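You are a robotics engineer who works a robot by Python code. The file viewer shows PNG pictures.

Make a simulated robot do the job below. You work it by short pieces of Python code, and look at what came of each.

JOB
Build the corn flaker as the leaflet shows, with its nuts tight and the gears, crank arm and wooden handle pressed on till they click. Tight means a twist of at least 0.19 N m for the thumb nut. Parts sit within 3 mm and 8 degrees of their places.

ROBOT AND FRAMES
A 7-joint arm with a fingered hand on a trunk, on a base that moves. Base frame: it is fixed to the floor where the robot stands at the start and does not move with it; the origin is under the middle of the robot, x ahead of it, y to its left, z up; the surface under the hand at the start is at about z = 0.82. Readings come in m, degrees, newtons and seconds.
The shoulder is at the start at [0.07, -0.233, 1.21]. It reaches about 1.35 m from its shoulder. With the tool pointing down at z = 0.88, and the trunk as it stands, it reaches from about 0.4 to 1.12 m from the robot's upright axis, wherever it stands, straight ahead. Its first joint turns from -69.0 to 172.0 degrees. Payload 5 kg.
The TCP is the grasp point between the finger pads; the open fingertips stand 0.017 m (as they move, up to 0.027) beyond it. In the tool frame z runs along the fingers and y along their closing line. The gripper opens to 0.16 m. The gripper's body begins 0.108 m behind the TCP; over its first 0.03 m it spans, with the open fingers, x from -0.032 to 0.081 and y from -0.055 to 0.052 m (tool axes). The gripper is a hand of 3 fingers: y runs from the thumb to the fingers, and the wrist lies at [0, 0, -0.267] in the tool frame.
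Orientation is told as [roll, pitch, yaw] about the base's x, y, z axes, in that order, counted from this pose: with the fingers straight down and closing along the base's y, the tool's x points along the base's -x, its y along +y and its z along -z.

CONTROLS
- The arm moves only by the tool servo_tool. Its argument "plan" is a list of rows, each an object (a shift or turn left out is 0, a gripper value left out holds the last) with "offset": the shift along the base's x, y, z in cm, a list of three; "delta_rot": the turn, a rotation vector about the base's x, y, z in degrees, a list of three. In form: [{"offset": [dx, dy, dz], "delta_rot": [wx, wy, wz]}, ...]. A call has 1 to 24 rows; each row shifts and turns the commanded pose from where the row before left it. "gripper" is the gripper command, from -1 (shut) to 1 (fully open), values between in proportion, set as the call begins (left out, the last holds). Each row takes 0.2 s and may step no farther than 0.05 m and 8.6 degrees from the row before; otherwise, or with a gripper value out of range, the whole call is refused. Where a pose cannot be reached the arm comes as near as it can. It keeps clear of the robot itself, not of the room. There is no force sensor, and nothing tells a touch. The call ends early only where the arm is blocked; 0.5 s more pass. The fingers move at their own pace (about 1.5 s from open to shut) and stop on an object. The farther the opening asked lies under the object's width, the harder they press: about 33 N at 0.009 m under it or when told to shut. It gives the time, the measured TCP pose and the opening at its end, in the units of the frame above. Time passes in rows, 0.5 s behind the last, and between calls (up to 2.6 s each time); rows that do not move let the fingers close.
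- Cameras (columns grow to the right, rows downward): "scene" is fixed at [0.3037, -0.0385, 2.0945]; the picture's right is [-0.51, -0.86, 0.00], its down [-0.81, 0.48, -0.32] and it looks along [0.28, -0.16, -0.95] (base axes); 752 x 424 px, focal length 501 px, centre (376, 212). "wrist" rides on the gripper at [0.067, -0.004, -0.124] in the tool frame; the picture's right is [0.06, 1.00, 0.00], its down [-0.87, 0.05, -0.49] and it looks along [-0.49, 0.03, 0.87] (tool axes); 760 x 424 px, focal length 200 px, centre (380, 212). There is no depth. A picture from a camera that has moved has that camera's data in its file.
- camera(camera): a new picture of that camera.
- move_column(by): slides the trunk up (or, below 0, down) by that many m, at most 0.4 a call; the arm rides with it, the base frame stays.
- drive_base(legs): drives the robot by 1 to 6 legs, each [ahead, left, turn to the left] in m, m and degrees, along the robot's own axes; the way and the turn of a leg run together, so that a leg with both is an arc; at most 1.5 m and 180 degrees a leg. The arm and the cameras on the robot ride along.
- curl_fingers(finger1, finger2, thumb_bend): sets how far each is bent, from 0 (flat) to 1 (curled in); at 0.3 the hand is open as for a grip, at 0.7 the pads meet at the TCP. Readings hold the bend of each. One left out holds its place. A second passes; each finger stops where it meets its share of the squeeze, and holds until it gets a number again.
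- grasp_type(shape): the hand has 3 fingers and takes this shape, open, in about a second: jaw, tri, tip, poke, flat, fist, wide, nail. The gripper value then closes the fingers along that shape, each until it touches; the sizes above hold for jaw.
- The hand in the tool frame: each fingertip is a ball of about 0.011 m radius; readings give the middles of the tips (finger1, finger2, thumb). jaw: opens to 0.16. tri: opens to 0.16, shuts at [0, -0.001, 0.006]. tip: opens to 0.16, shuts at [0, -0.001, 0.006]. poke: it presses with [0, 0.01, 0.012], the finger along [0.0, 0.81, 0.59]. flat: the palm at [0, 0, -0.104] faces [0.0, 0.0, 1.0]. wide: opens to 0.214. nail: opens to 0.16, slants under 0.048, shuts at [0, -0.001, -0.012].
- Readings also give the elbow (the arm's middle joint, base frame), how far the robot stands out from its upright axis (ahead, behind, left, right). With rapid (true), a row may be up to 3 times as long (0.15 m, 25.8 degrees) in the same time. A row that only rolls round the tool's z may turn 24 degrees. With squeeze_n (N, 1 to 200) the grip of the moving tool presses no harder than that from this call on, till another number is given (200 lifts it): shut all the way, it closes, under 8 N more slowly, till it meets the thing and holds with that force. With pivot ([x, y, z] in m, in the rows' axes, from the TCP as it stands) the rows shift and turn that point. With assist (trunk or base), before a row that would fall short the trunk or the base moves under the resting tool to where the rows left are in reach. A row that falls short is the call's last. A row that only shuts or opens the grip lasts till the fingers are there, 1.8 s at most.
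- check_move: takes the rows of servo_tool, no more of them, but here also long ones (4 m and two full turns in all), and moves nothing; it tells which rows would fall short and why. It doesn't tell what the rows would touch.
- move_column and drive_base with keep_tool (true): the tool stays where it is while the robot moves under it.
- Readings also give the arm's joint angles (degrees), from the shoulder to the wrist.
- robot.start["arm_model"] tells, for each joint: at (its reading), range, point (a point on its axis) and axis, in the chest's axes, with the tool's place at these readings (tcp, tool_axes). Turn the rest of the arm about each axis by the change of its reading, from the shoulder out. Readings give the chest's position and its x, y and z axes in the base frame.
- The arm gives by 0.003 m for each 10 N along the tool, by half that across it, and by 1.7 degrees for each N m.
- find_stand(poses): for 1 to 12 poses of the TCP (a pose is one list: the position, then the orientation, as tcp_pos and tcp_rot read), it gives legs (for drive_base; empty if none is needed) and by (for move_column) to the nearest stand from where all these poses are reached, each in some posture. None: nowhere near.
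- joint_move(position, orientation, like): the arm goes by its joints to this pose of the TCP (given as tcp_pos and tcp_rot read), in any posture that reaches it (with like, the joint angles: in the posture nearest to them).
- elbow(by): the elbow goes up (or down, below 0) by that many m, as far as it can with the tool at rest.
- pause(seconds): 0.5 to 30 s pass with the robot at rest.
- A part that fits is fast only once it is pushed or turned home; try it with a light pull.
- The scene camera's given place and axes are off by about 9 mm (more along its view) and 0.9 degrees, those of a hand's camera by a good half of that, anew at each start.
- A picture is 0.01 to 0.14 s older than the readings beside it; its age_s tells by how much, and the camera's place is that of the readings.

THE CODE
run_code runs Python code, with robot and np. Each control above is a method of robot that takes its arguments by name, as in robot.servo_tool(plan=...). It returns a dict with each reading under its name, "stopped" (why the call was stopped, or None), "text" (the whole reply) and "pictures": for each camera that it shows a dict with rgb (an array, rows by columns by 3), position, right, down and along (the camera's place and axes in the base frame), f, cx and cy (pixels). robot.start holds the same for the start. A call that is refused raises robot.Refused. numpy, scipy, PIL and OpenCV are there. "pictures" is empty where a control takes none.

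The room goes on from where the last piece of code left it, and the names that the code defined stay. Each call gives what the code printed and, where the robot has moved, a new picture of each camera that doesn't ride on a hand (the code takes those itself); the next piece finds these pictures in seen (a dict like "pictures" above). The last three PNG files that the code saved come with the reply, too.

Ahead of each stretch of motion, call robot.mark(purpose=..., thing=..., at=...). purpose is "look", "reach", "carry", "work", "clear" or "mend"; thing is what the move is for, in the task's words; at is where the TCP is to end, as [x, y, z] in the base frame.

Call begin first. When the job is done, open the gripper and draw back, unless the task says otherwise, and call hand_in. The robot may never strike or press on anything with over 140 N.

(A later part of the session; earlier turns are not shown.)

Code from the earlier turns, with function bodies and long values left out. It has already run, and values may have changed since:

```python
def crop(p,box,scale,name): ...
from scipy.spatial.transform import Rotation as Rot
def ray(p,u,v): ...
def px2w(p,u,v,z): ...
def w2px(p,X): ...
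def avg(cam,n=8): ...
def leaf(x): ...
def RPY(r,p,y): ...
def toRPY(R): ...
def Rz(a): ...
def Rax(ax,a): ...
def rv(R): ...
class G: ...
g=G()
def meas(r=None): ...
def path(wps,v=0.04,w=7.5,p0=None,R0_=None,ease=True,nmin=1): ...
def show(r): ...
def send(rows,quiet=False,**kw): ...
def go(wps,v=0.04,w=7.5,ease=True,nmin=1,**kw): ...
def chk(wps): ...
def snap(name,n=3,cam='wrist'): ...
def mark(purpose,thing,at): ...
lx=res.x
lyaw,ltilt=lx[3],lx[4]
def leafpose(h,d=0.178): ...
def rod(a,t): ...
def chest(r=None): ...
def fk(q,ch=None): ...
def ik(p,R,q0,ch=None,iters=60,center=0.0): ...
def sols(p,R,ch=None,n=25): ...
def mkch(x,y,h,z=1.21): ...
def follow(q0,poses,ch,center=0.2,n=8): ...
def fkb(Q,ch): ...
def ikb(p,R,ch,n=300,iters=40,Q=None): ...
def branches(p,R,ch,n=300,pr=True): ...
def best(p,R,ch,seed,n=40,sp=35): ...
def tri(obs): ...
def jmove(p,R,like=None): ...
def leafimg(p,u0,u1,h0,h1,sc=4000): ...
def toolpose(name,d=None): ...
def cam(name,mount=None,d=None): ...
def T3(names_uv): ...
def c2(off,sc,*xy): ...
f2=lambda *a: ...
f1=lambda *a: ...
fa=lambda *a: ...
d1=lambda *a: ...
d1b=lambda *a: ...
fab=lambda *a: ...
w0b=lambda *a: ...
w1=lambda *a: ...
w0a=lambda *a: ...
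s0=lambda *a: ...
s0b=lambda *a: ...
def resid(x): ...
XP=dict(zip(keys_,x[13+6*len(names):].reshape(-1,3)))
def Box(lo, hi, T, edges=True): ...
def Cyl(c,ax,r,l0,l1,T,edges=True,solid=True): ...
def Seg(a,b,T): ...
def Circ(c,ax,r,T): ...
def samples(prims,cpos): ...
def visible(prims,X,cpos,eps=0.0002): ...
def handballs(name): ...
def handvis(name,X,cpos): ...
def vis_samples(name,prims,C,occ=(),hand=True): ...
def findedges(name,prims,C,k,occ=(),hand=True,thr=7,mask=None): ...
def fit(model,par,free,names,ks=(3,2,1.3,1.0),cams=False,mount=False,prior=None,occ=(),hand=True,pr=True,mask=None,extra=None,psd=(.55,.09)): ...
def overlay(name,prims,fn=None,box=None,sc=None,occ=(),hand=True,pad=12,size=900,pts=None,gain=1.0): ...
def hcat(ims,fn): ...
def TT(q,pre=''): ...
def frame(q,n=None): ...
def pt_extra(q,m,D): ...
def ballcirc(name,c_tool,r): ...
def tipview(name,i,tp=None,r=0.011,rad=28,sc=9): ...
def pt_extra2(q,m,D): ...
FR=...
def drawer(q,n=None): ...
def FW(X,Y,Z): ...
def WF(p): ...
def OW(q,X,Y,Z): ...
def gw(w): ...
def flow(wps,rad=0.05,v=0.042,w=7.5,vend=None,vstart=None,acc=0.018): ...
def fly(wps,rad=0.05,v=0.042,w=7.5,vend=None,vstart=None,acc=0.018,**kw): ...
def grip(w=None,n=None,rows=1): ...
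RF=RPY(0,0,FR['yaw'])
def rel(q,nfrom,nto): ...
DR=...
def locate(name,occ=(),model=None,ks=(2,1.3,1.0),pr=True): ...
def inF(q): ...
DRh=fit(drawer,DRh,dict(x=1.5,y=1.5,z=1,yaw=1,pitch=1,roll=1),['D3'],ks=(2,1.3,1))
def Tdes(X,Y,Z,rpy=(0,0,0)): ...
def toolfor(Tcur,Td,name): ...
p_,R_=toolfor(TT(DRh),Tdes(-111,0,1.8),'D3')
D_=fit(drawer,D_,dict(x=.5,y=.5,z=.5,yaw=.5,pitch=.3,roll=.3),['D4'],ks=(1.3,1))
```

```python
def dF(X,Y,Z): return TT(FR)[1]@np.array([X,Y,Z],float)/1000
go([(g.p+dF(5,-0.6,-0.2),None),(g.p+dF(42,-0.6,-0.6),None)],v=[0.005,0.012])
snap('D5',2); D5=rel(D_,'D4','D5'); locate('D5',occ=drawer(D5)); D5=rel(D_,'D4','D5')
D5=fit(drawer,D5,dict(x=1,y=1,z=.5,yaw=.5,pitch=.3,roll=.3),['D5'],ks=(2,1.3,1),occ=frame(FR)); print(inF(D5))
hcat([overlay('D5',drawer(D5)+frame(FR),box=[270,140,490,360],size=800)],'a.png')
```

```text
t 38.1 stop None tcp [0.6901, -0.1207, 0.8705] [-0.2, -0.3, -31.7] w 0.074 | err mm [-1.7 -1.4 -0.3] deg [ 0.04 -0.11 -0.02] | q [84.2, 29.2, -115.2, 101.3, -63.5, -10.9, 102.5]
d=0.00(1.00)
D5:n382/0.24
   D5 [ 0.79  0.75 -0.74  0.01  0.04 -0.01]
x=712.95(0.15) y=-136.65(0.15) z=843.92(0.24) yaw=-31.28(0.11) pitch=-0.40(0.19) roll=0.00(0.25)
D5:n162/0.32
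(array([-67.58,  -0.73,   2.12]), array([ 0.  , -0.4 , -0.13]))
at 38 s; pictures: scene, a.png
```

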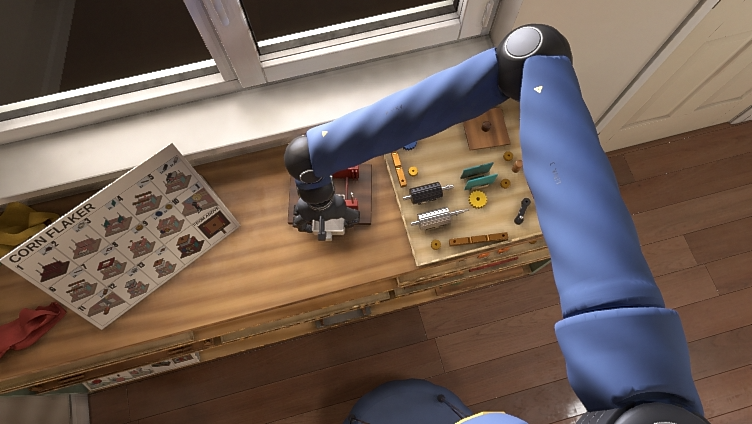

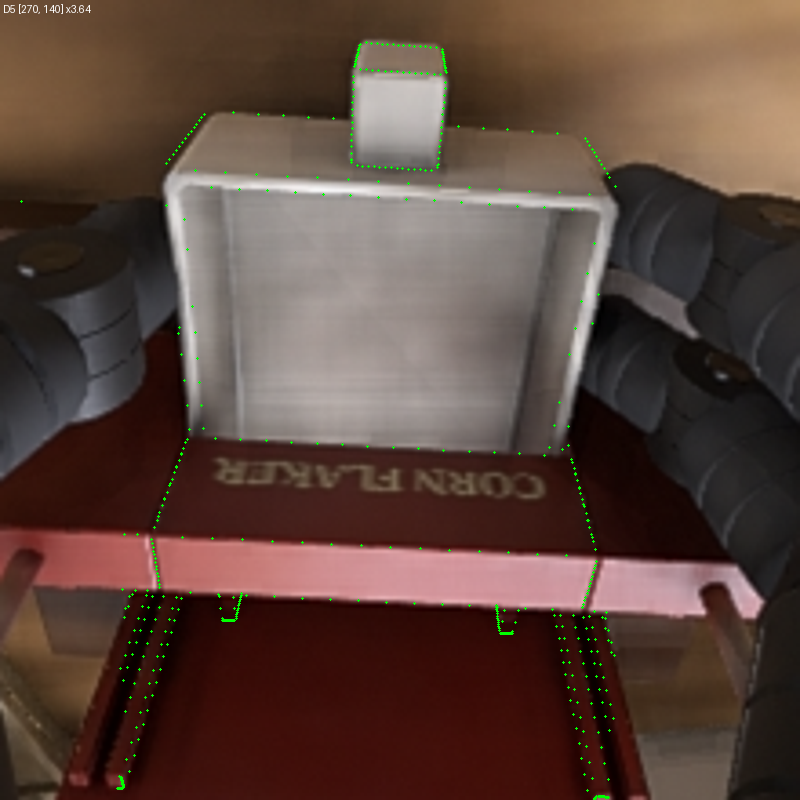

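```python
mark('work','drawer',FW(-102,-11,23))
send([{'offset':[0,0,0]}],gripper=gw(0.098),quiet=True)
off=g.p-toolpose('D5')[0]
fly([(FW(-150,0,27)+off,None),(FW(-170,-10.5,23)+off,None)],v=0.03)
grip(n=8)
go([(FW(-108,-10.5,23)+off,None)],v=0.014)
snap('D6',3); D6=dict(DR); p_=FW(-13,0,0)*1000; D6.update(x=p_[0],y=p_[1],z=p_[2],yaw=FR['yaw']); locate('D6',occ=drawer(D6))
print(WF(toolpose('D6')[0]))
hcat([overlay('D6',drawer(D6)+frame(FR),box=[260,140,500,400],size=900)],'a.png')
```

```text
t 40.6 stop None tcp [0.6205, -0.0919, 0.8647] [-0.2, -0.4, -31.8] w 0.0969 | err mm [-0.2 -1.1 -0.6] deg [-0.02 -0.2  -0.12] | q [83.0, 28.0, -116.0, 108.9, -64.3, -15.6, 110.8]
t 44.5 stop None tcp [0.6197, -0.0929, 0.8658] [0.0, -0.3, -31.8] w 0.0 | err mm [-1.  -2.1  0.5] deg [ 0.21 -0.22 -0.12] | q [83.0, 28.0, -116.0, 108.9, -64.3, -15.6, 110.7]
tips [[15.5, 6.6, 5.4], [-15.7, 6.2, 6.3], [0.9, -6.6, 4.5]] [0.71, 0.71, 0.7]
t 46.2 stop None tcp [0.6726, -0.1238, 0.8668] [-0.2, -0.1, -31.8] w 0.0 | err mm [-1.1 -0.9  1.5] deg [ 0.14  0.06 -0.12] | q [84.3, 29.8, -116.2, 103.4, -63.0, -11.7, 103.9]
d=0.00(1.00)
D6:n63/0.06
   D6 [ 0.2  -0.49 -0.69  0.01  0.08  0.01]
[-108.81593851  -10.60209785   24.23963861]
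at 46 s; pictures: scene, a.png
```

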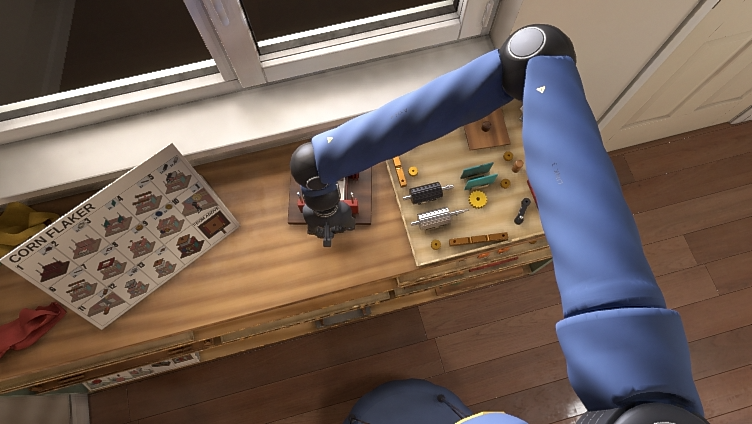

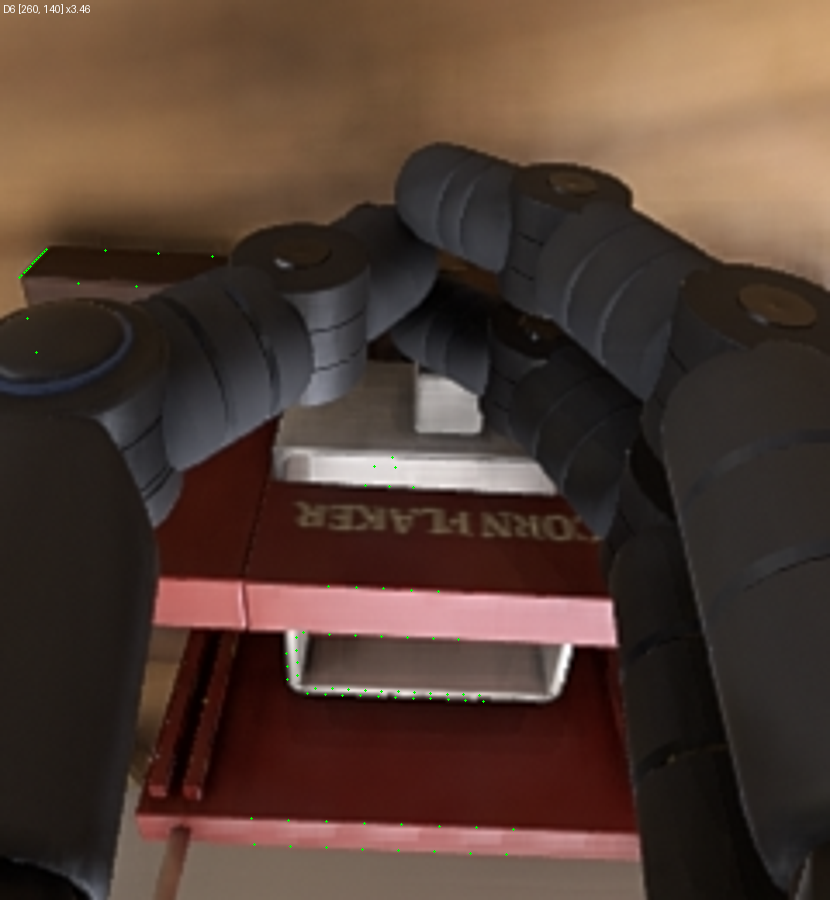

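```python
def handballs(name):
    p=g.pics[name]
    if p['cam']!='wrist': return np.zeros((0,3)),np.zeros(0)
    t,R=toolpose(name); C=[];r=[]
    for i,tp in enumerate(p['tips']):
        sg=-1 if i==2 else 1; xb=(0.018,-0.018,0)[i]; ay=abs(tp[1]); a_=np.radians(np.interp(ay,[0.006,0.05,0.09],[52,32,5]))
        j1=tp+0.027*np.array([0,sg*np.sin(a_),-np.cos(a_)]); j2=np.array([(tp[0]+xb)/2,sg*np.interp(ay,[0.006,0.05,0.09],[0.047,0.068,0.078]),-0.052]); j3=np.array([xb,sg*0.042,-0.11])
        for a,b,ra,rb in ((tp,j1,0.0122,0.016),(j1,j2,0.016,0.018),(j2,j3,0.018,0.019)):
            for s_ in np.linspace(0,1,6): C.append(t+R@(a+(b-a)*s_)); r.append(ra+(rb-ra)*s_)
    return np.array(C),np.array(r)
go([(g.p+dF(7.5,0,0),None)],v=0.004)
mark('clear','drawer',FW(-130,-40,90))
fly([(g.p+dF(-18,0,8),None),(g.p+dF(-22,-20,75),None)],gripper=gw(0.06),rad=0.02)
snap('D7',3); D6.update(zip('xyz',FW(-8,0,0)*1000)); locate('D7',occ=drawer(D6))
D6=fit(drawer,D6,dict(x=2,y=2,yaw=.5),['D7'],ks=(2,1.3,1),occ=frame(FR)); print(inF(D6))
hcat([overlay('D7',drawer(D6)+frame(FR),box=[260,120,520,380],size=900)],'a.png')
```

```text
t 46.8 stop None tcp [0.6781, -0.128, 0.8651] [-0.2, -0.1, -31.8] w 0.0 | err mm [-2.  -1.2 -0.2] deg [ 0.14  0.06 -0.12] | q [84.3, 30.0, -116.1, 102.7, -62.9, -11.4, 103.1]
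t 47.9 stop None tcp [0.6507, -0.1328, 0.9407] [-0.1, -0.2, -31.8] w 0.0584 | err mm [-0.3 -0.3  0.4] deg [ 0.17 -0.08 -0.12] | q [89.1, 33.0, -113.9, 111.5, -67.6, -9.8, 108.6]
d=0.00(1.00)
D7:n1051/0.22
   D7 [-0.68 -0.5  -0.06  0.04 -0.04  0.16]
x=764.05(0.12) y=-166.74(0.10) yaw=-30.39(0.12)
D7:n223/0.25
(array([-8.27, -0.06,  0.  ]), array([0.  , 0.  , 0.76]))
at 48 s; pictures: scene, a.png
```

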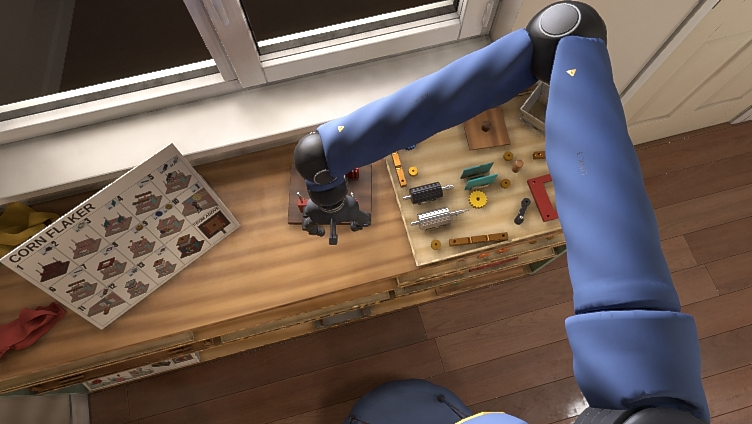

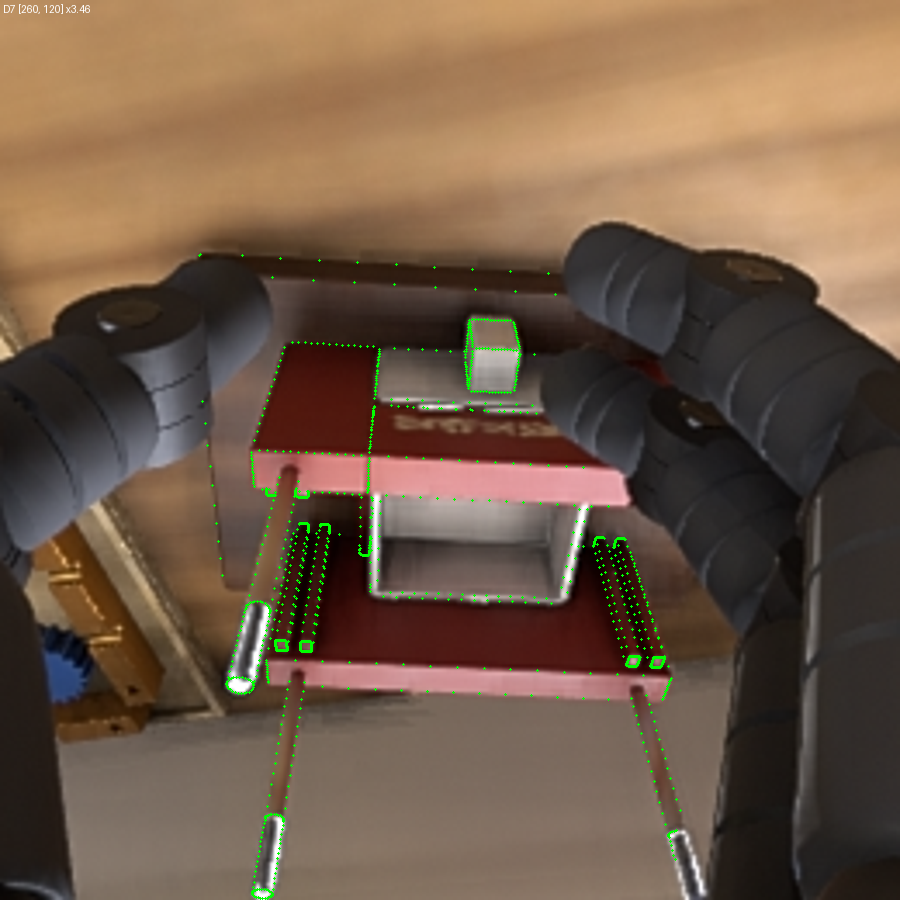

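```python
ZT=0.830
def onz(o,z): return px2w(cam(o[0]),*o[1],z)
for nm,o in dict(p1R=[d1b(12,281),fab(205,294),w0b(74,472)],p1L=[d1b(529,276),fab(546,328),w0b(320,568)],p2R=[d1b(80,523),fab(328,445),w0b(55,584)],p2L=[d1b(546,522),fab(638,474),w0b(285,668)]).items():
    X,e=T3(o); XP[nm]=X; print(nm,X.round(4),e)
def panel(q,n=None): return [Box([-q['L']/2,-q['t']/2,0],[q['L']/2,q['t']/2,q['H']],TT(q))]
PN=[]
for k in '12':
    a,b=XP['p%sR'%k],XP['p%sL'%k]; c_=(a+b)/2
    q=dict(x=c_[0]*1000,y=c_[1]*1000,z=830,yaw=np.degrees(np.arctan2(*(b-a)[[1,0]])),L=np.linalg.norm(b-a)*1000,t=4,H=c_[2]*1000-830,roll=0)
    q=fit(panel,q,dict(x=3,y=3,yaw=3,L=3,t=1,H=3,roll=2),['D1','A','W0','W1'],ks=(1.5,1,0.8)); PN.append(q)
def bar(q,n=None):
    T=TT(q); L=q['L']/2;W=q['W']/2;H=q['H']/2   # origin at the middle, x along, notch up
    P=[Box([-L,-W,-H],[L,W,H],T)]
    for s in (-1,1):
        P.append(Circ([s*q['hs'],0,H],2,q['hr'],T)); P.append(Circ([s*q['hs'],0,-H],2,q['hr'],T))
        for t in (-1,1): P.append(Seg([s*q['ns']+t*q['nr'],-W,H],[s*q['ns']+t*q['nr'],W,H],T))
    return P
BH=0.846
holes=dict(A=(XP['barAh1'],XP['barAh2']),B=(onz(d1b(628,1220),BH),onz(d1b(1051,1213),BH)),C=(onz(s0b(666,777),BH),onz(s0b(422,806),BH)),D=(onz(d1(27,224),BH),onz(d1(366,281),BH)))
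BAR={}
for k,(a,b) in holes.items():
    c_=(a+b)/2; q=dict(x=c_[0]*1000,y=c_[1]*1000,z=838,yaw=np.degrees(np.arctan2(*(b-a)[[1,0]])),L=151.2,W=15.75,H=15.75,hs=64.1,hr=3.6,ns=23.5,nr=4.5)
    print(k,np.linalg.norm(b-a))
    nm=dict(A=['D1','F2','A','F1','W0'],B=['D1','D2','F2','W0','W1','A'],C=['W0','W1','S0'],D=['D1','W0','W1','S0'])[k]
    fr=dict(x=3,y=3,yaw=2,L=2,W=1,H=1,z=1,hs=1,hr=.5,ns=2,nr=1) if k in 'AD' else dict(x=3,y=3,yaw=2)
    BAR[k]=fit(bar,q,fr,nm,ks=(2,1.3,1),occ=drawer(DR))
hcat([overlay('D1',panel(PN[0])+panel(PN[1]),size=600),overlay('F2',bar(BAR['A']),size=700),overlay('D1',bar(BAR['D']),size=800)],'a.png')
```

```text
p1R [ 0.5756 -0.5649  0.89  ] [array([ 0. , -0.5]), array([0.3, 0.3]), array([-0.1, -0. ])]
p1L [ 0.5977 -0.4863  0.8888] [array([ 0.8, -0.2]), array([-0.2, -0.2]), array([-0.4,  0.1])]
p2R [ 0.6081 -0.5733  0.8902] [array([ 0.5, -0.4]), array([0.2, 0.4]), array([-0.2, -0.2])]
p2L [ 0.63   -0.4963  0.888 ] [array([ 0. , -0.7]), array([ 0.1, -0.1]), array([-0.2,  0.3])]
x=586.91(0.11) y=-526.07(0.16) yaw=74.26(0.08) L=81.51(0.30) t=3.71(0.09) H=59.74(0.32) roll=-0.21(0.12)
D1:n122/0.18 A:n118/0.27 W0:n115/0.37 W1:n123/0.25
x=619.55(0.11) y=-534.95(0.22) yaw=74.27(0.09) L=81.42(0.41) t=3.60(0.10) H=60.49(0.44) roll=-0.20(0.13)
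D1:n128/0.23 A:n116/0.24 W0:n122/0.21 W1:n119/0.27
A 0.1284403611743073
x=761.46(0.10) y=-371.75(0.07) yaw=-16.56(0.08) L=152.52(0.27) W=16.09(0.15) H=16.75(0.22) z=838.35(0.11) hs=64.03(0.18) hr=3.24(0.12) ns=22.71(0.13) nr=5.00(0.12)
D1:n230/0.19 F2:n228/0.20 A:n229/0.20 F1:n217/0.28 W0:n237/0.16
B 0.12838178462516392
x=829.19(0.10) y=-481.95(0.13) yaw=75.15(0.13)
D1:n183/0.36 D2:n111/0.47 F2:n120/0.25 W0:n207/0.27 W1:n200/0.38 A:n169/0.28
C 0.12796149727801426
x=462.91(0.11) y=-438.40(0.15) yaw=66.47(0.13)
W0:n137/0.27 W1:n211/0.25 S0:n219/0.33
D 0.1285721431094996
x=548.34(0.09) y=-773.00(0.26) yaw=64.44(0.07) L=152.44(0.32) W=16.33(0.14) H=16.63(0.26) z=837.26(0.27) hs=64.06(0.18) hr=3.18(0.12) ns=24.34(0.10) nr=3.66(0.10)
D1:n215/0.19 W0:n233/0.19 W1:n233/0.27 S0:n230/0.39
at 48 s; pictures: a.png
```

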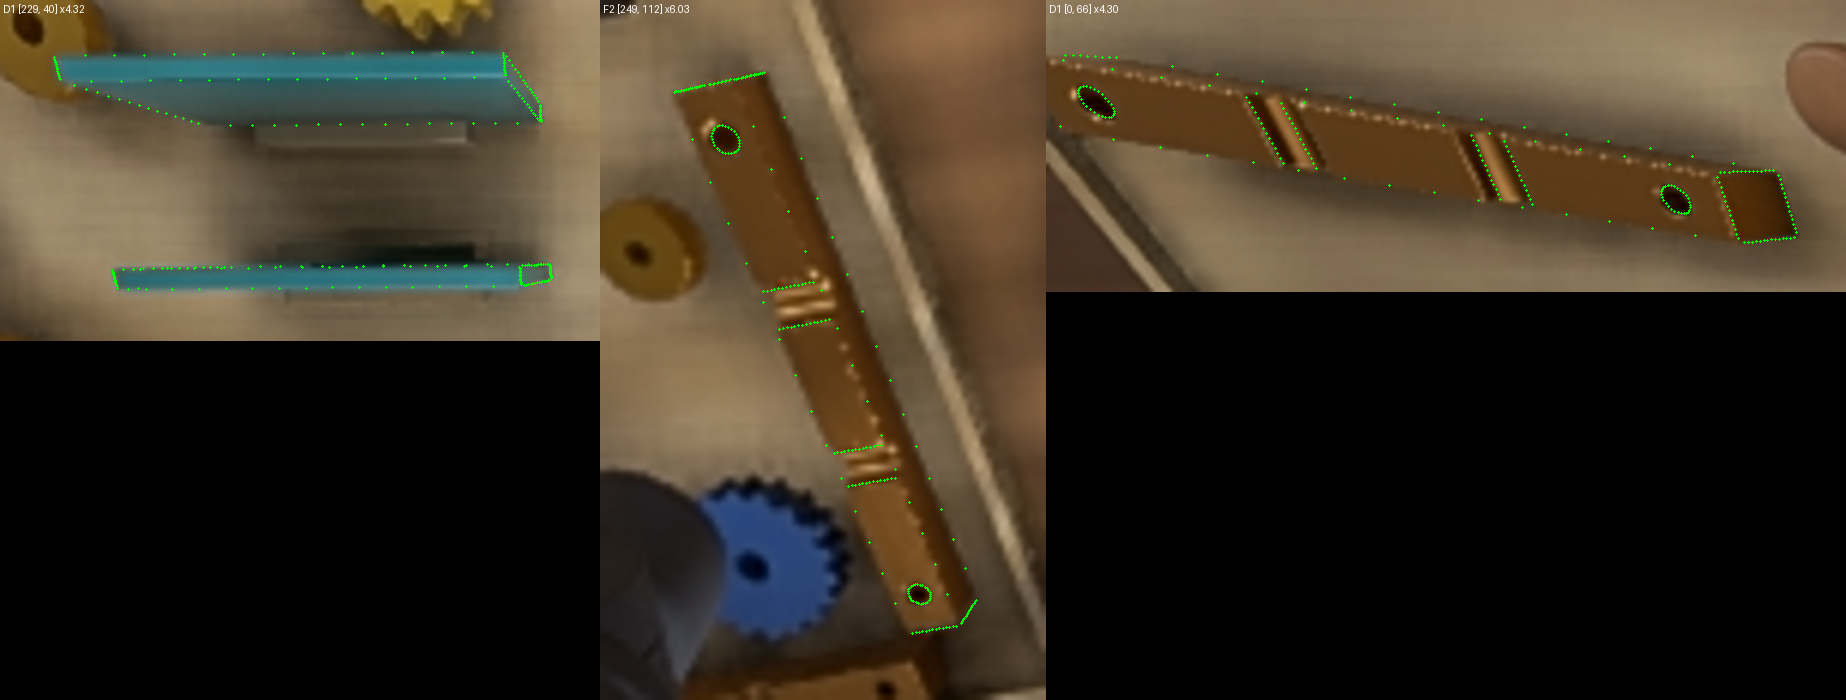

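```python
def intool(name,uv_,x):
    C=cam(name); t,R=toolpose(name); o=R.T@(C['position']-t); d=R.T@ray(C,*uv_); return ((o+d*(x-o[0])/d[0])*1000).round(1)
for n,off,sc,th1,th2,f1_,f2_,ff in [('D6',(260,140),3.46,(298,253),(58,340),(573,182),(777,305),(535,328)),('D7',(260,120),3.46,(130,314),None,(753,269),None,(700,412)),('D3',(200,40),3.06,(256,520),(20,640),(877,489),(1068,620),(822,612))]:
    print(n,(g.pics[n]['tips']*1000).round(1).tolist())
    print('  thumb dip',intool(n,c2(off,sc,*th1),0.0135),'pip',th2 and intool(n,c2(off,sc,*th2),0.016),'f1 dip',intool(n,c2(off,sc,*f1_),0.0275),'pip',f2_ and intool(n,c2(off,sc,*f2_),0.029),'f2 dip',intool(n,c2(off,sc,*ff),-0.003))
print('F2 thumb',intool('F2',c2((180,0),4,208,830),0.0135),intool('F2',c2((180,0),4,130,1005),0.016),'f1',intool('F2',c2((180,0),4,1408,823),0.0275),intool('F2',c2((180,0),4,1535,990),0.029))
C=cam('F2'); t,R=toolpose('F2'); print('cam in tool',R.T@(C['position']-t))
crop(g.pics['S1'],(270,90,370,200),7,'a.png'); 
s=snap('S2',3,'scene'); crop(s,(285,170,385,260),8,'b.png')
im=np.clip(g.pics['D6']['rgb']*1.8,0,255).astype(np.uint8); crop(im,(180,150,580,424),3,'c.png')
```

```text
D6 [[14.7, 5.9, 5.2], [-15.7, 6.2, 6.3], [0.9, -6.6, 4.5]]
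  thumb dip [ 13.5 -20.8 -19.9] pip [ 16.  -47.  -50.1] f1 dip [ 27.5  24.8 -14.3] pip [ 29.   42.4 -51.4] f2 dip [ -3.   23.1 -14.3]
D7 [[15.3, 39.9, 6.1], [-14.6, 39.8, 5.8], [0.1, -41.5, 4.7]]
  thumb dip [ 13.5 -48.8 -20.7] pip None f1 dip [ 27.5  54.7 -16.6] pip None f2 dip [ -3.   54.5 -15.8]
D3 [[14.7, 46.2, 5.9], [-14.9, 45.7, 6.6], [0.4, -51.5, 4.8]]
  thumb dip [ 13.5 -56.8 -20.8] pip [ 16.  -70.6 -59.7] f1 dip [ 27.5  59.  -18.7] pip [ 29.   64.6 -59.1] f2 dip [ -3.   58.4 -16.4]
F2 thumb [ 13.5 -85.5 -21.7] [ 16.  -67.5 -60.7] f1 [ 27.5  82.9 -22.7] [ 29.   68.4 -61.7]
cam in tool [ 0.07330253 -0.00441538 -0.121714  ]
at 48 s; pictures: a.png, b.png, c.png
```

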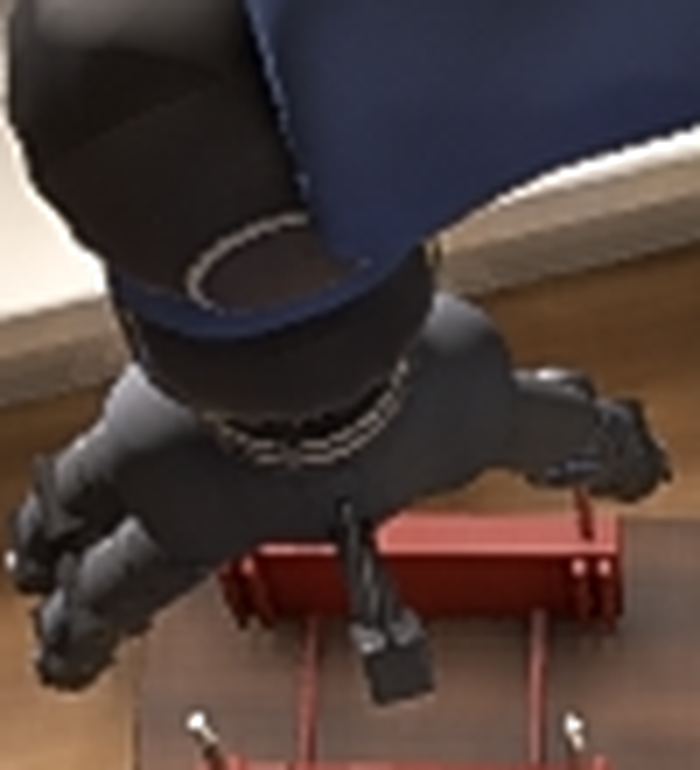

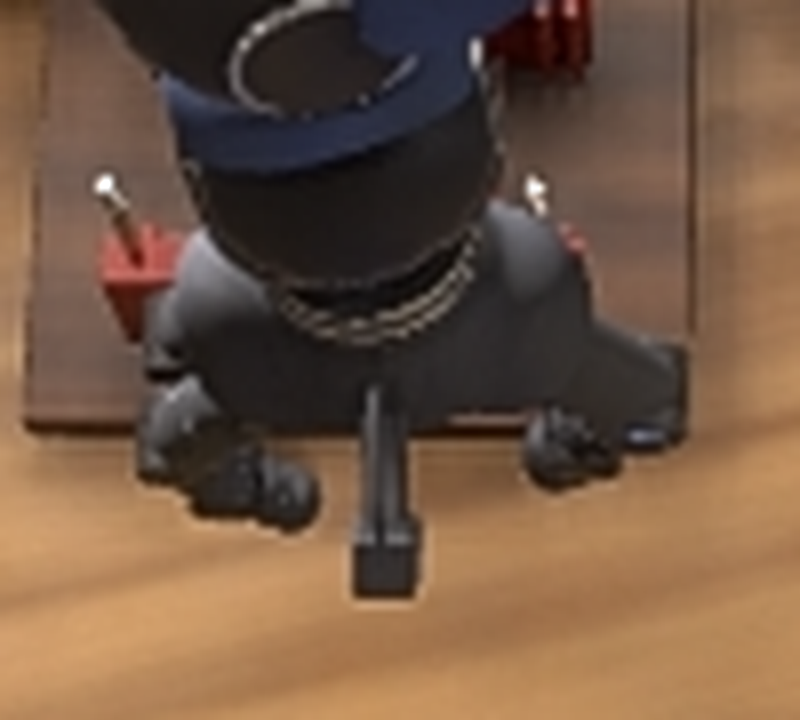

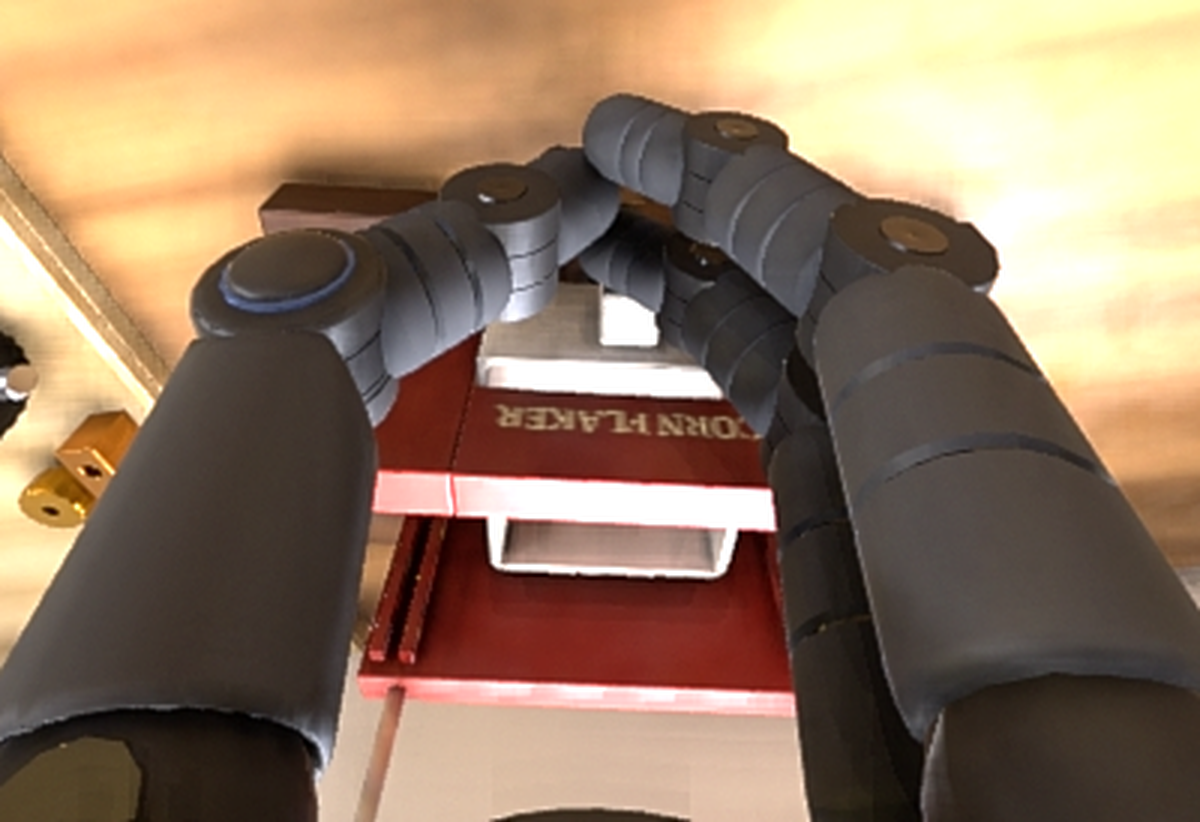

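```python
def handpts(tips):
    C=[];r=[]
    for i,tp in enumerate(np.array(tips,float)):
        sg=-1 if i==2 else 1; ay=abs(tp[1]); Y=[0.006,0.04,0.05,0.091]
        if i==2: j1=np.array([tp[0],-np.interp(ay,Y,[0.0205,0.048,0.056,0.085]),tp[2]-0.0252]); j2=np.array([0,-np.interp(ay,Y,[0.047,0.067,0.070,0.068]),-np.interp(ay,Y,[0.050,0.058,0.060,0.061])])
        else: j1=np.array([tp[0],np.interp(ay,Y,[0.024,0.0546,0.062,0.083]),tp[2]-np.interp(ay,Y,[0.020,0.022,0.024,0.028])]); j2=np.array([(0.015,-0.015)[i],np.interp(ay,Y,[0.0424,0.061,0.066,0.068]),-np.interp(ay,Y,[0.051,0.057,0.059,0.062])])
        j3=np.array([(0.015,-0.015,0)[i],sg*0.038,-0.112])
        for a,b,ra,rb in ((tp,j1,0.011,0.0115),(j1,j2,0.013,0.014),(j2,j3,0.015,0.016)):
            for s_ in np.linspace(0,1,6): C.append(a+(b-a)*s_); r.append(ra+(rb-ra)*s_)
    return np.array(C),np.array(r)
def handballs(name):
    p=g.pics[name]
    if p['cam']!='wrist': return np.zeros((0,3)),np.zeros(0)
    t,R=toolpose(name); C,r=handpts(p['tips']); return t+C@R.T,r+0.002
def jawtips(w):
    c=np.interp(w,[0,0.058,0.075,0.1,0.16],[0,-0.001,-0.0028,-0.003,-0.001]); h=w/2+0.0113
    return [[0.015,c+h,0.006],[-0.015,c+h,0.006],[0,c-h,0.0048]]
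BODY=[([0,y,z],0.035) for y in (-0.022,0,0.022) for z in (-0.139,)]+[([0,0,z],0.042) for z in (-0.17,-0.2,-0.235)]+[([0,0,-0.267],0.05)]+[([x,y,z],0.012) for x in (0.05,0.072) for y in (-0.012,0.006) for z in (-0.12,-0.14)]+[([x,y,-0.113],0.009) for x in (-0.024,0.024) for y in (-0.044,-0.022,0,0.022,0.044)]
BC=np.array([b[0] for b in BODY]); Br=np.array([b[1] for b in BODY])
def sdf(P,X):
    o=(X-P['c'])@P['R']
    q=np.abs(o)-P['h'] if P['k']=='b' else np.c_[np.hypot(o[:,0],o[:,1])-P['r'],np.abs(o[:,2])-P['l']]
    return np.linalg.norm(np.maximum(q,0),axis=1)+np.minimum(q.max(1),0)
def clear(poses,tips,skip=(),held=None,top=4,pr=True):
    C,r=handpts(tips); C=np.vstack([C,BC]); r=np.r_[r,Br]
    if held is not None: C=np.vstack([C,held[0]]); r=np.r_[r,held[1]]
    X=np.concatenate([p+C@R.T for p,R in poses]); rr=np.tile(r,len(poses)); out=[]
    for k,Ps in ROOM.items():
        if k in skip: continue
        d=np.min([sdf(P,X) for P in Ps if P['k']!='s' and P.get('solid',True)],0)-rr; i=d.argmin(); out.append((round(d[i]*1000,1),k,i//len(r),(C[i%len(r)]*1000).round().astype(int).tolist()))
    out.sort()
    if pr: print('clear:',out[:top])
    return out
def rowposes(rows,sub=3):
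    p=g.p.copy();R=g.R.copy();out=[]
    for row in rows:
        for k in range(sub):
            p=p+np.array(row['offset'])/100/sub; R=Rot.from_rotvec(np.radians(row.get('delta_rot',[0,0,0]))/sub).as_matrix()@R; out.append((p,R))
    return out
# tray corners, sill
for nm,o in dict(tBL=[f2(590,908),fab(1494,996),w0b(506,1178),d1b(1193,1232)],tFL=[w0b(1014,232),w1(917,205),s0b(234,930)],tBR=[w0a(190,958),w1(281,409)],sillT=[('A',(32,221)),w1(420,487),('S1',(517,81))],rollB1=[d1b(718,382),fab(801,370),w0b(390,622),s0b(418,529)],rollB2=[d1b(1440,376),fab(1277,419),f2(318,379),f1(158,462)],rollS1=[w0b(414,379),w1(714,260),s0b(494,650)],rollS2=[fab(1190,84),f2(193,82),s0b(206,718)],hand=[d1(462,224),w0a(908,545),fab(103,356),s0b(746,417)],knob=[fab(634,800),w0a(1008,1027),s0b(587,225)],hop1=[d1(174,389),w0a(402,598),s0b(928,258)],hop2=[d1(461,574),w0a(664,993),fab(285,839),s0b(752,146)],hop3=[d1(98,543),w0a(80,737),s0b(1031,113)],crH=[w0a(1030,139),w1(562,171),s0b(783,607)],crP=[w1(611,128),s0b(756,686)],nut4=[w0b(797,289),w1(842,227),s0b(329,821)]).items():
    X,e=T3(o); XP[nm]=X; print(nm,X.round(4),np.abs(e).max())
```

```text
tBL [ 0.8778 -0.3748  0.8341] 0.8
tFL [ 0.4847 -0.2645  0.8329] 0.8
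tBR [ 0.718  -0.9274  0.8388] 0.3
sillT [ 0.7495 -0.7223  0.9763] 2.4
rollB1 [ 0.6161 -0.46    0.8542] 1.1
rollB2 [ 0.6546 -0.3273  0.8537] 1.3
rollS1 [ 0.5413 -0.4582  0.8473] 0.7
rollS2 [ 0.5847 -0.307   0.8546] 1.0
hand [ 0.5761 -0.6406  0.8694] 0.6
knob [ 0.7164 -0.6357  0.8611] 0.5
hop1 [ 0.5969 -0.765   0.8952] 0.3
hop2 [ 0.699  -0.7243  0.895 ] 1.1
hop3 [ 0.6381 -0.8663  0.8954] 1.0
crH [ 0.4827 -0.6054  0.8436] 0.4
crP [ 0.452  -0.5578  0.8651] 0.2
nut4 [ 0.5071 -0.3352  0.8431] 0.5
at 48 s; pictures: none, as the robot has not moved
```

```python
def roller(q,n=None):  # origin at the drum's middle, -x is the gear end
    T=TT(q); L=q['L']/2; z=[0,0,0]
    P=[Cyl(z,0,q['r'],-L,L,T),Cyl(z,0,q['rs'],L,q['e1'],T),Cyl(z,0,q['rs'],-q['e0'],-L,T),Cyl(z,0,q['rc'],-q['c1'],-q['c0'],T)]
    if 'e2' in q: P.append(Cyl(z,0,q['r2'],-q['e2'],-q['e0'],T))
    return P
d_=XP['rollB2']-XP['rollB1']; yw=np.degrees(np.arctan2(d_[1],d_[0])); c_=XP['rollB2']-d_/np.linalg.norm(d_)*0.060
RB=dict(x=c_[0]*1000,y=c_[1]*1000,z=853.5,yaw=yw,L=79,r=23,rs=4.7,e1=60,e0=78,rc=7.3,c0=59,c1=63)
RB=fit(roller,RB,dict(x=3,y=3,z=1,yaw=2,L=3,r=1,rs=.5,e1=3,e0=3,rc=1,c0=2,c1=2),['D1','A','F2','F1','W0'],ks=(2,1.3,1))
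d_=XP['rollS2']-XP['rollS1']; c_=XP['rollS2']-d_/np.linalg.norm(d_)*RB['e1']/1000
RS=dict(RB); RS.update(x=c_[0]*1000,y=c_[1]*1000,yaw=74.2,e2=96,r2=3.6)
RS=fit(roller,RS,dict(x=3,y=3,yaw=2,e2=3,r2=.5,e0=2),['A','F2','W0','W1','S0'],ks=(2,1.3,1))
def tray(q,n=None):
    T=TT(q); a=q['a']/2;b=q['b']/2;t=q['t'];h=q['h']
    return [Box([-a,-b,-5],[-a+t,b,h],T),Box([a-t,-b,-5],[a,b,h],T),Box([-a,-b,-5],[a,-b+t,h],T),Box([-a,b-t,-5],[a,b,h],T)]
c_=(XP['tFL']+XP['tBR'])/2
TR=dict(x=c_[0]*1000,y=c_[1]*1000,z=830,yaw=-15.75,a=408,b=575,t=4,h=5)
TR=fit(tray,TR,dict(x=3,y=3,yaw=1,a=4,b=4,t=1,h=3),['D1','A','F2','F1','W0','W1'],ks=(2,1.3,1),mask=lambda n,X,uv:X[:,2]>0.828)
hcat([overlay('D1',roller(RB),size=650),overlay('W0',roller(RS),size=600),overlay('F2',tray(TR),box=[230,100,350,250],size=600)],'a.png')
I_=(np.zeros(3),Rz(-15.75)); nW=Rz(-15.75)[:,0]
for k in BAR: print(k,[(TT(TR)[1].T@(OW(BAR[k],s*76,0,0)-TT(TR)[0])*1000).round(0) for s in (-1,1)])
def sill(q,n=None): return [Box([q['s0'],q['y0'],q['z0']],[q['s0']+110,900,q['z1']],I_)]
SL=dict(s0=XP['sillT']@nW*1000,y0=XP['sillT']@I_[1][:,1]*1000,z0=945,z1=975); print(SL)
hcat([overlay('A',sill(SL),box=[0,150,520,330],size=1500,pts=[I_[1]@np.array([SL['s0']/1000,y,z]) for y in np.arange(-0.49,0.3,0.03) for z in (0.945,0.975)])],'b.png')
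print('tray back',XP['tBL']@nW,'barB',OW(BAR['B'],0,0,0)@nW,'blue',XP['blue']@nW)
```

```text
x=637.27(0.04) y=-386.66(0.08) z=850.68(0.09) yaw=74.11(0.05) L=79.00(0.16) r=21.45(0.04) rs=3.37(0.06) e1=62.60(0.23) e0=76.31(0.23) rc=7.57(0.14) c0=59.23(0.20) c1=62.27(0.19)
D1:n208/0.24 A:n225/0.30 F2:n221/0.19 F1:n131/0.40 W0:n235/0.40
x=567.02(0.06) y=-366.23(0.08) yaw=74.04(0.06) e2=94.89(0.35) r2=3.18(0.13) e0=79.02(0.38)
A:n170/0.32 F2:n253/0.33 W0:n299/0.42 W1:n318/0.35 S0:n303/0.37
x=602.70(0.11) y=-598.28(0.11) yaw=-15.89(0.03) a=409.93(0.27) b=579.46(0.23) t=4.98(0.11) h=3.96(0.11)
D1:n48/0.23 A:n103/0.26 F2:n98/0.32 F1:n98/0.38 W0:n164/0.11 W1:n189/0.21
A [array([ 15., 262.,   8.]), array([167., 260.,   8.])]
B [array([187.,  98.,   8.]), array([185., 250.,   8.])]
C [array([-188.,   40.,    8.]), array([-168.,  191.,    8.])]
D [array([ -17., -258.,    7.]), array([   8., -108.,    7.])]
{'s0': np.float64(917.4284596684682), 'y0': np.float64(-491.7593039531828), 'z0': 945, 'z1': 975}
tray back 0.9466317726996302 barB 0.9288816726014549 blue 0.881637924314318
at 48 s; pictures: a.png, b.png
```

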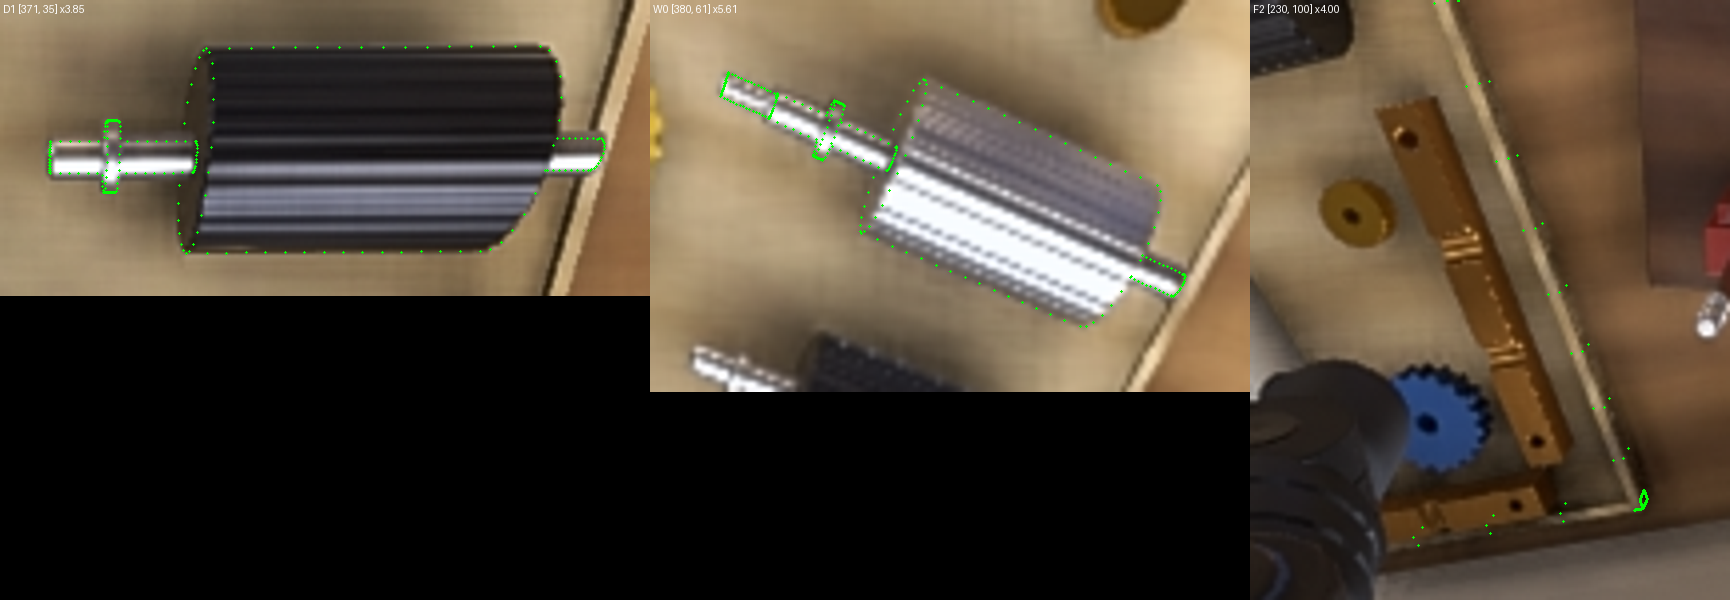

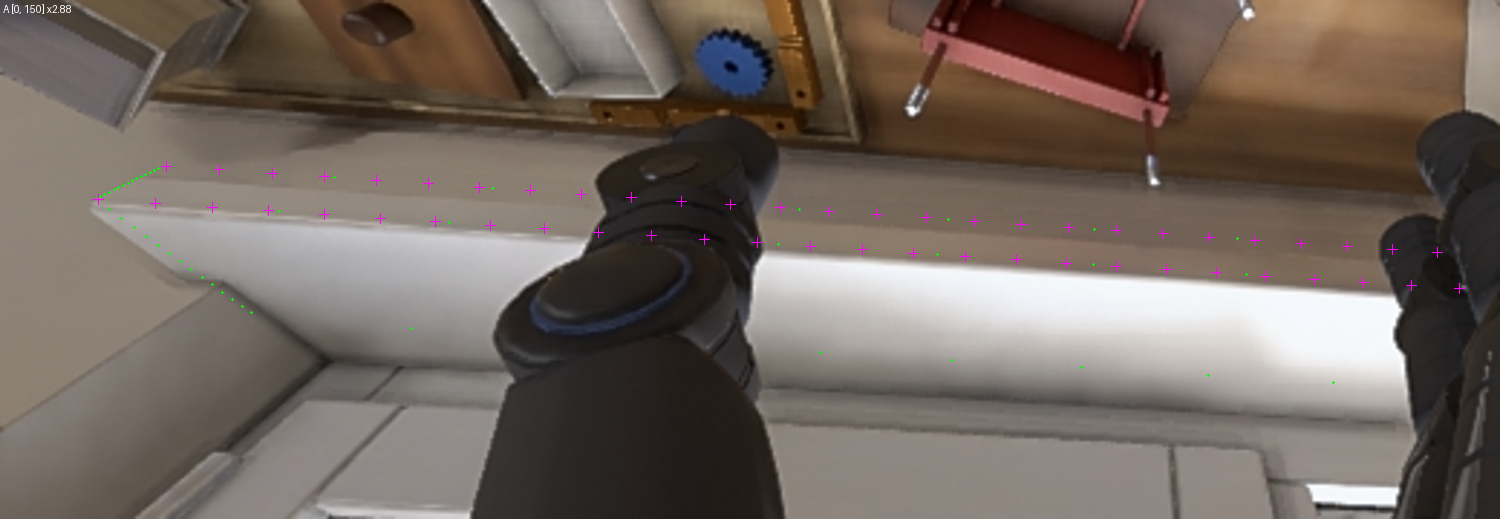

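```python
W_=(np.zeros(3),np.eye(3))
def vcyl(p,r,z0,z1): return [Cyl([p[0]*1000,p[1]*1000,0],2,r,z0,z1,W_)]
SL.update(s0=919,z0=946,z1=978)
hc=(XP['hop2']+XP['hop3'])/2; hy=np.degrees(np.arctan2(*(XP['hop2']-XP['hop1'])[[1,0]]))
ROOM=dict(table=[Box([525,-690,700],[975,1000,825.2],I_)],trayfloor=[Box([-205,-290,-5],[205,290,0],TT(TR))],rim=tray(TR),sill=sill(SL),wall=[Box([970,-2000,0],[1100,2000,978],I_),Box([1020,-2000,0],[1100,2000,2000],I_),Box([970,-2000,0],[1100,-465,2000],I_)],
 frame=frame(FR),drawer=drawer(D6),p1=panel(PN[0]),p2=panel(PN[1]),rollB=roller(RB),rollS=roller(RS),blue=vcyl(XP['blue'],26,830,843),yellow=vcyl(XP['yellow'],26,830,843),handle=vcyl(XP['hand'],10.5,830,870),
 lid=vcyl(XP['knob'],10,830,862)+[Box([-57,-57,830],[57,57,840],(XP['knob']*[1,1,0],Rz(-22)))],hopper=[Box([-56,-56,830],[56,56,896],(hc*[1,1,0],Rz(hy)))],crank=vcyl(XP['crP'],4,830,866)+vcyl(XP['crP'],11,830,844)+vcyl(XP['crH'],11,830,844),
 plate=[Box([-108,-76,830],[8,76,841],((XP['plate1']+XP['plate2'])/2*[1,1,0],Rz(-15)))],
 leaflet=[Box([0,-215,0],[170,215,270],(lx[:3],Rz(np.degrees(lyaw))))])
for k in BAR: ROOM['bar'+k]=bar(BAR[k])
for k in range(1,5): ROOM['nut%d'%k]=vcyl(XP['nut%d'%k],13,830,844)
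def hfly(wps,w0,w1=None,skip=(),held=None,minc=4,dry=False,**kw):
    fk_={k:kw.pop(k) for k in ('rad','v','w','vend','vstart','acc') if k in kw}
    rows=flow(wps,**fk_); ps=rowposes(rows)
    o=clear(ps,w0 if np.ndim(w0) else jawtips(w0),skip,held)
    if w1 is not None: o=sorted(o+clear(ps,w1 if np.ndim(w1) else jawtips(w1),skip,held))
    bad=False
    if len(rows)<=24: t=robot.check_move(plan=rows)['text'].split('\n')[0]
    else: t=chkq(wps)
    if not t.startswith('every row'): print(t); bad=True
    if dry or bad or o[0][0]<minc: print('not moved; rows',len(rows)); 
    if dry: return
    if bad or o[0][0]<minc: raise RuntimeError('plan')
    return send(rows,**kw)
def chkq(wps):
    P=g.p;R=g.R;rows=[]
    for p,Rn in wps:
        p=P if p is None else np.array(p,float); Rn=R if Rn is None else Rn
        rows.append({'offset':[float(x) for x in (p-P)*100],'delta_rot':[float(x) for x in rv(Rn@R.T)]}); P=p;R=Rn
    return robot.check_move(plan=rows)['text'].split('\n')[0]
def intoolT(T,name):
    t,R=toolpose(name); return R.T@(T[0]-t),R.T@T[1]
Rp=RPY(0,0,PN[1]['yaw']-180); pg=OW(PN[1],0,0,60)+[0,0,-0.001]
mark('reach','side panel',pg)
hfly([([0.60,-0.22,0.965],RPY(0,0,-50)),(pg+[0,0,0.07],Rp),(pg+[0,0,0.025],Rp)],0.06,0.012,gripper=gw(0.012))
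snap('P1',3); print(g.last['fingertips'])
q=fit(panel,PN[1],dict(x=2,y=2,yaw=1,roll=.5,H=1),['P1'],ks=(2,1.3,1))
hcat([overlay('P1',panel(q)+panel(PN[0]),box=[280,90,480,290],size=900)],'a.png')
```

```text
clear: [(np.float64(9.6), 'p1', np.int64(41), [0, -43, 5]), (np.float64(21.5), 'frame', np.int64(9), [-15, 55, -16]), (np.float64(31.1), 'p2', np.int64(41), [-15, 40, 6]), (np.float64(55.7), 'yellow', np.int64(41), [0, -43, 5])]
clear: [(np.float64(12.2), 'p2', np.int64(41), [-15, 17, 6]), (np.float64(13.2), 'p1', np.int64(41), [0, -18, 5]), (np.float64(31.1), 'frame', np.int64(7), [-15, 37, -22]), (np.float64(62.1), 'yellow', np.int64(41), [0, -18, 5])]
t 51.7 stop None tcp [0.6191, -0.5334, 0.9118] [0.1, 0.1, -105.5] w 0.0116 | err mm [-0.2  1.5 -2.2] deg [ 0.07 -0.12  0.23] | q [88.5, 68.7, -116.7, 105.4, -62.8, -8.1, 140.5]
[[0.0154, 0.0159, 0.0063], [-0.0145, 0.0158, 0.0057], [0.0005, -0.0181, 0.0048]]
x=619.33(0.14) y=-534.51(0.27) yaw=74.22(0.11) roll=-0.27(0.15) H=60.18(0.55)
P1:n126/0.11
at 52 s; pictures: scene, a.png
```

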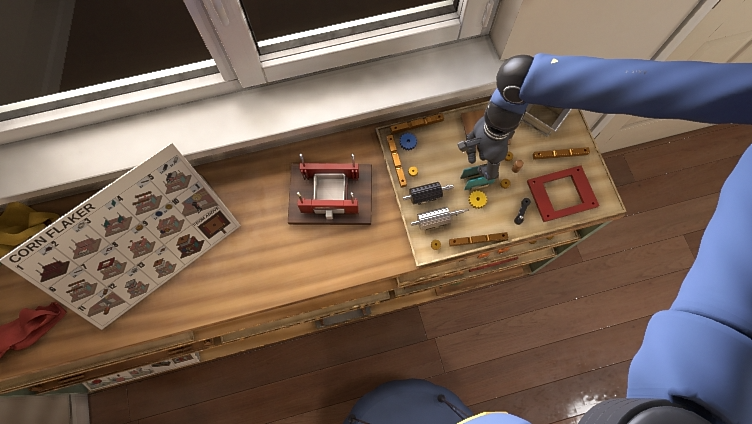

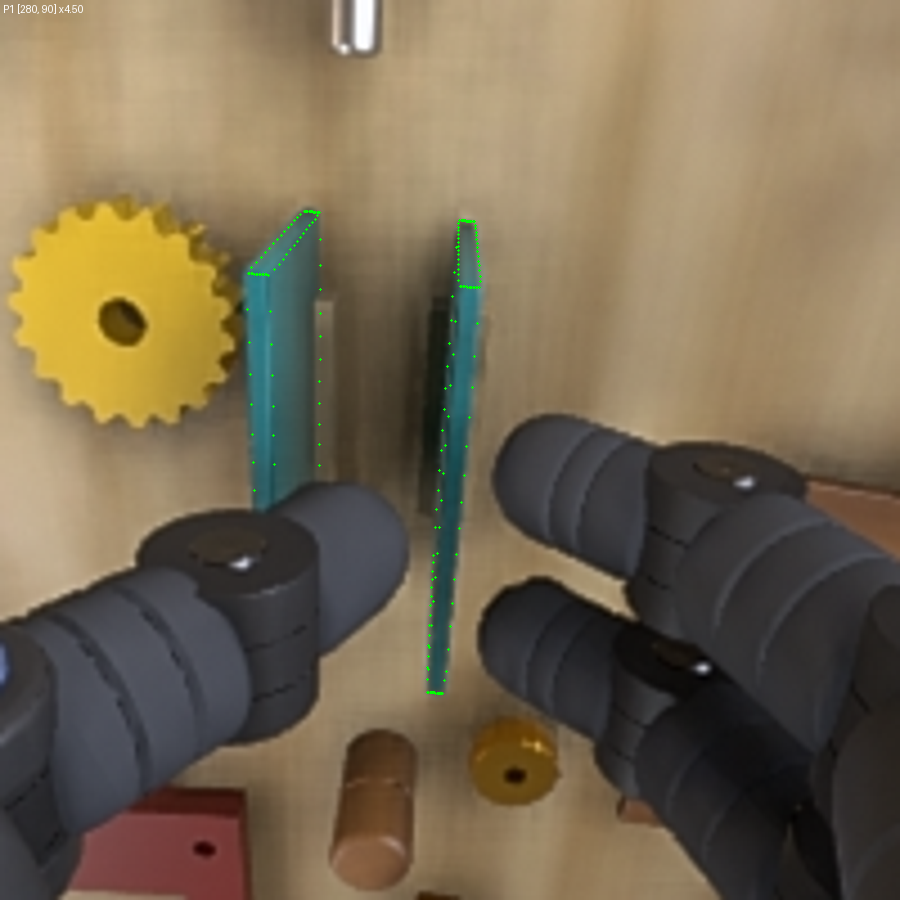

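```python
PN[1]=q
def aim(pw,Rw,name):
    """command pose so that the true tool gets to (pw,Rw), judged from picture name"""
    t,R=toolpose(name); cp,cR=g.pics[name]['cmd']; return cp+(np.array(pw)-t),Rw@R.T@cR
pg=OW(q,0,0,60)+[0,0,-0.001]+Rp@np.array([0,0.001,0])
a=aim(pg,Rp,'P1')
go([(a[0]+[0,0,0.016],a[1]),a],v=0.007,gripper=gw(0.007))
snap('P2',3); print(g.last['fingertips'])
q=fit(panel,PN[1],dict(x=2,y=2,yaw=1,roll=.5),['P2'],ks=(2,1.3,1)); print(intoolT((OW(q,0,0,60),np.eye(3)),'P2')[0]*1000)
hcat([overlay('P2',panel(q)+panel(PN[0]),box=[300,110,460,290],size=800)],'a.png')
```

```text
t 53.7 stop None tcp [0.6193, -0.5356, 0.8903] [-0.1, 0.2, -106.0] w 0.0067 | err mm [-0.7  0.8  0.2] deg [ 0.27 -0.08 -0.03] | q [86.3, 68.0, -116.7, 103.7, -60.7, -8.5, 140.0]
[[0.015, 0.014, 0.0065], [-0.0153, 0.014, 0.0066], [0.0004, -0.0153, 0.004]]
x=619.18(0.13) y=-534.55(0.18) yaw=74.18(0.11) roll=-0.01(0.15)
P2:n125/0.22
[ 0.79573539 -0.6509514   0.46691617]
at 54 s; pictures: scene, a.png
```

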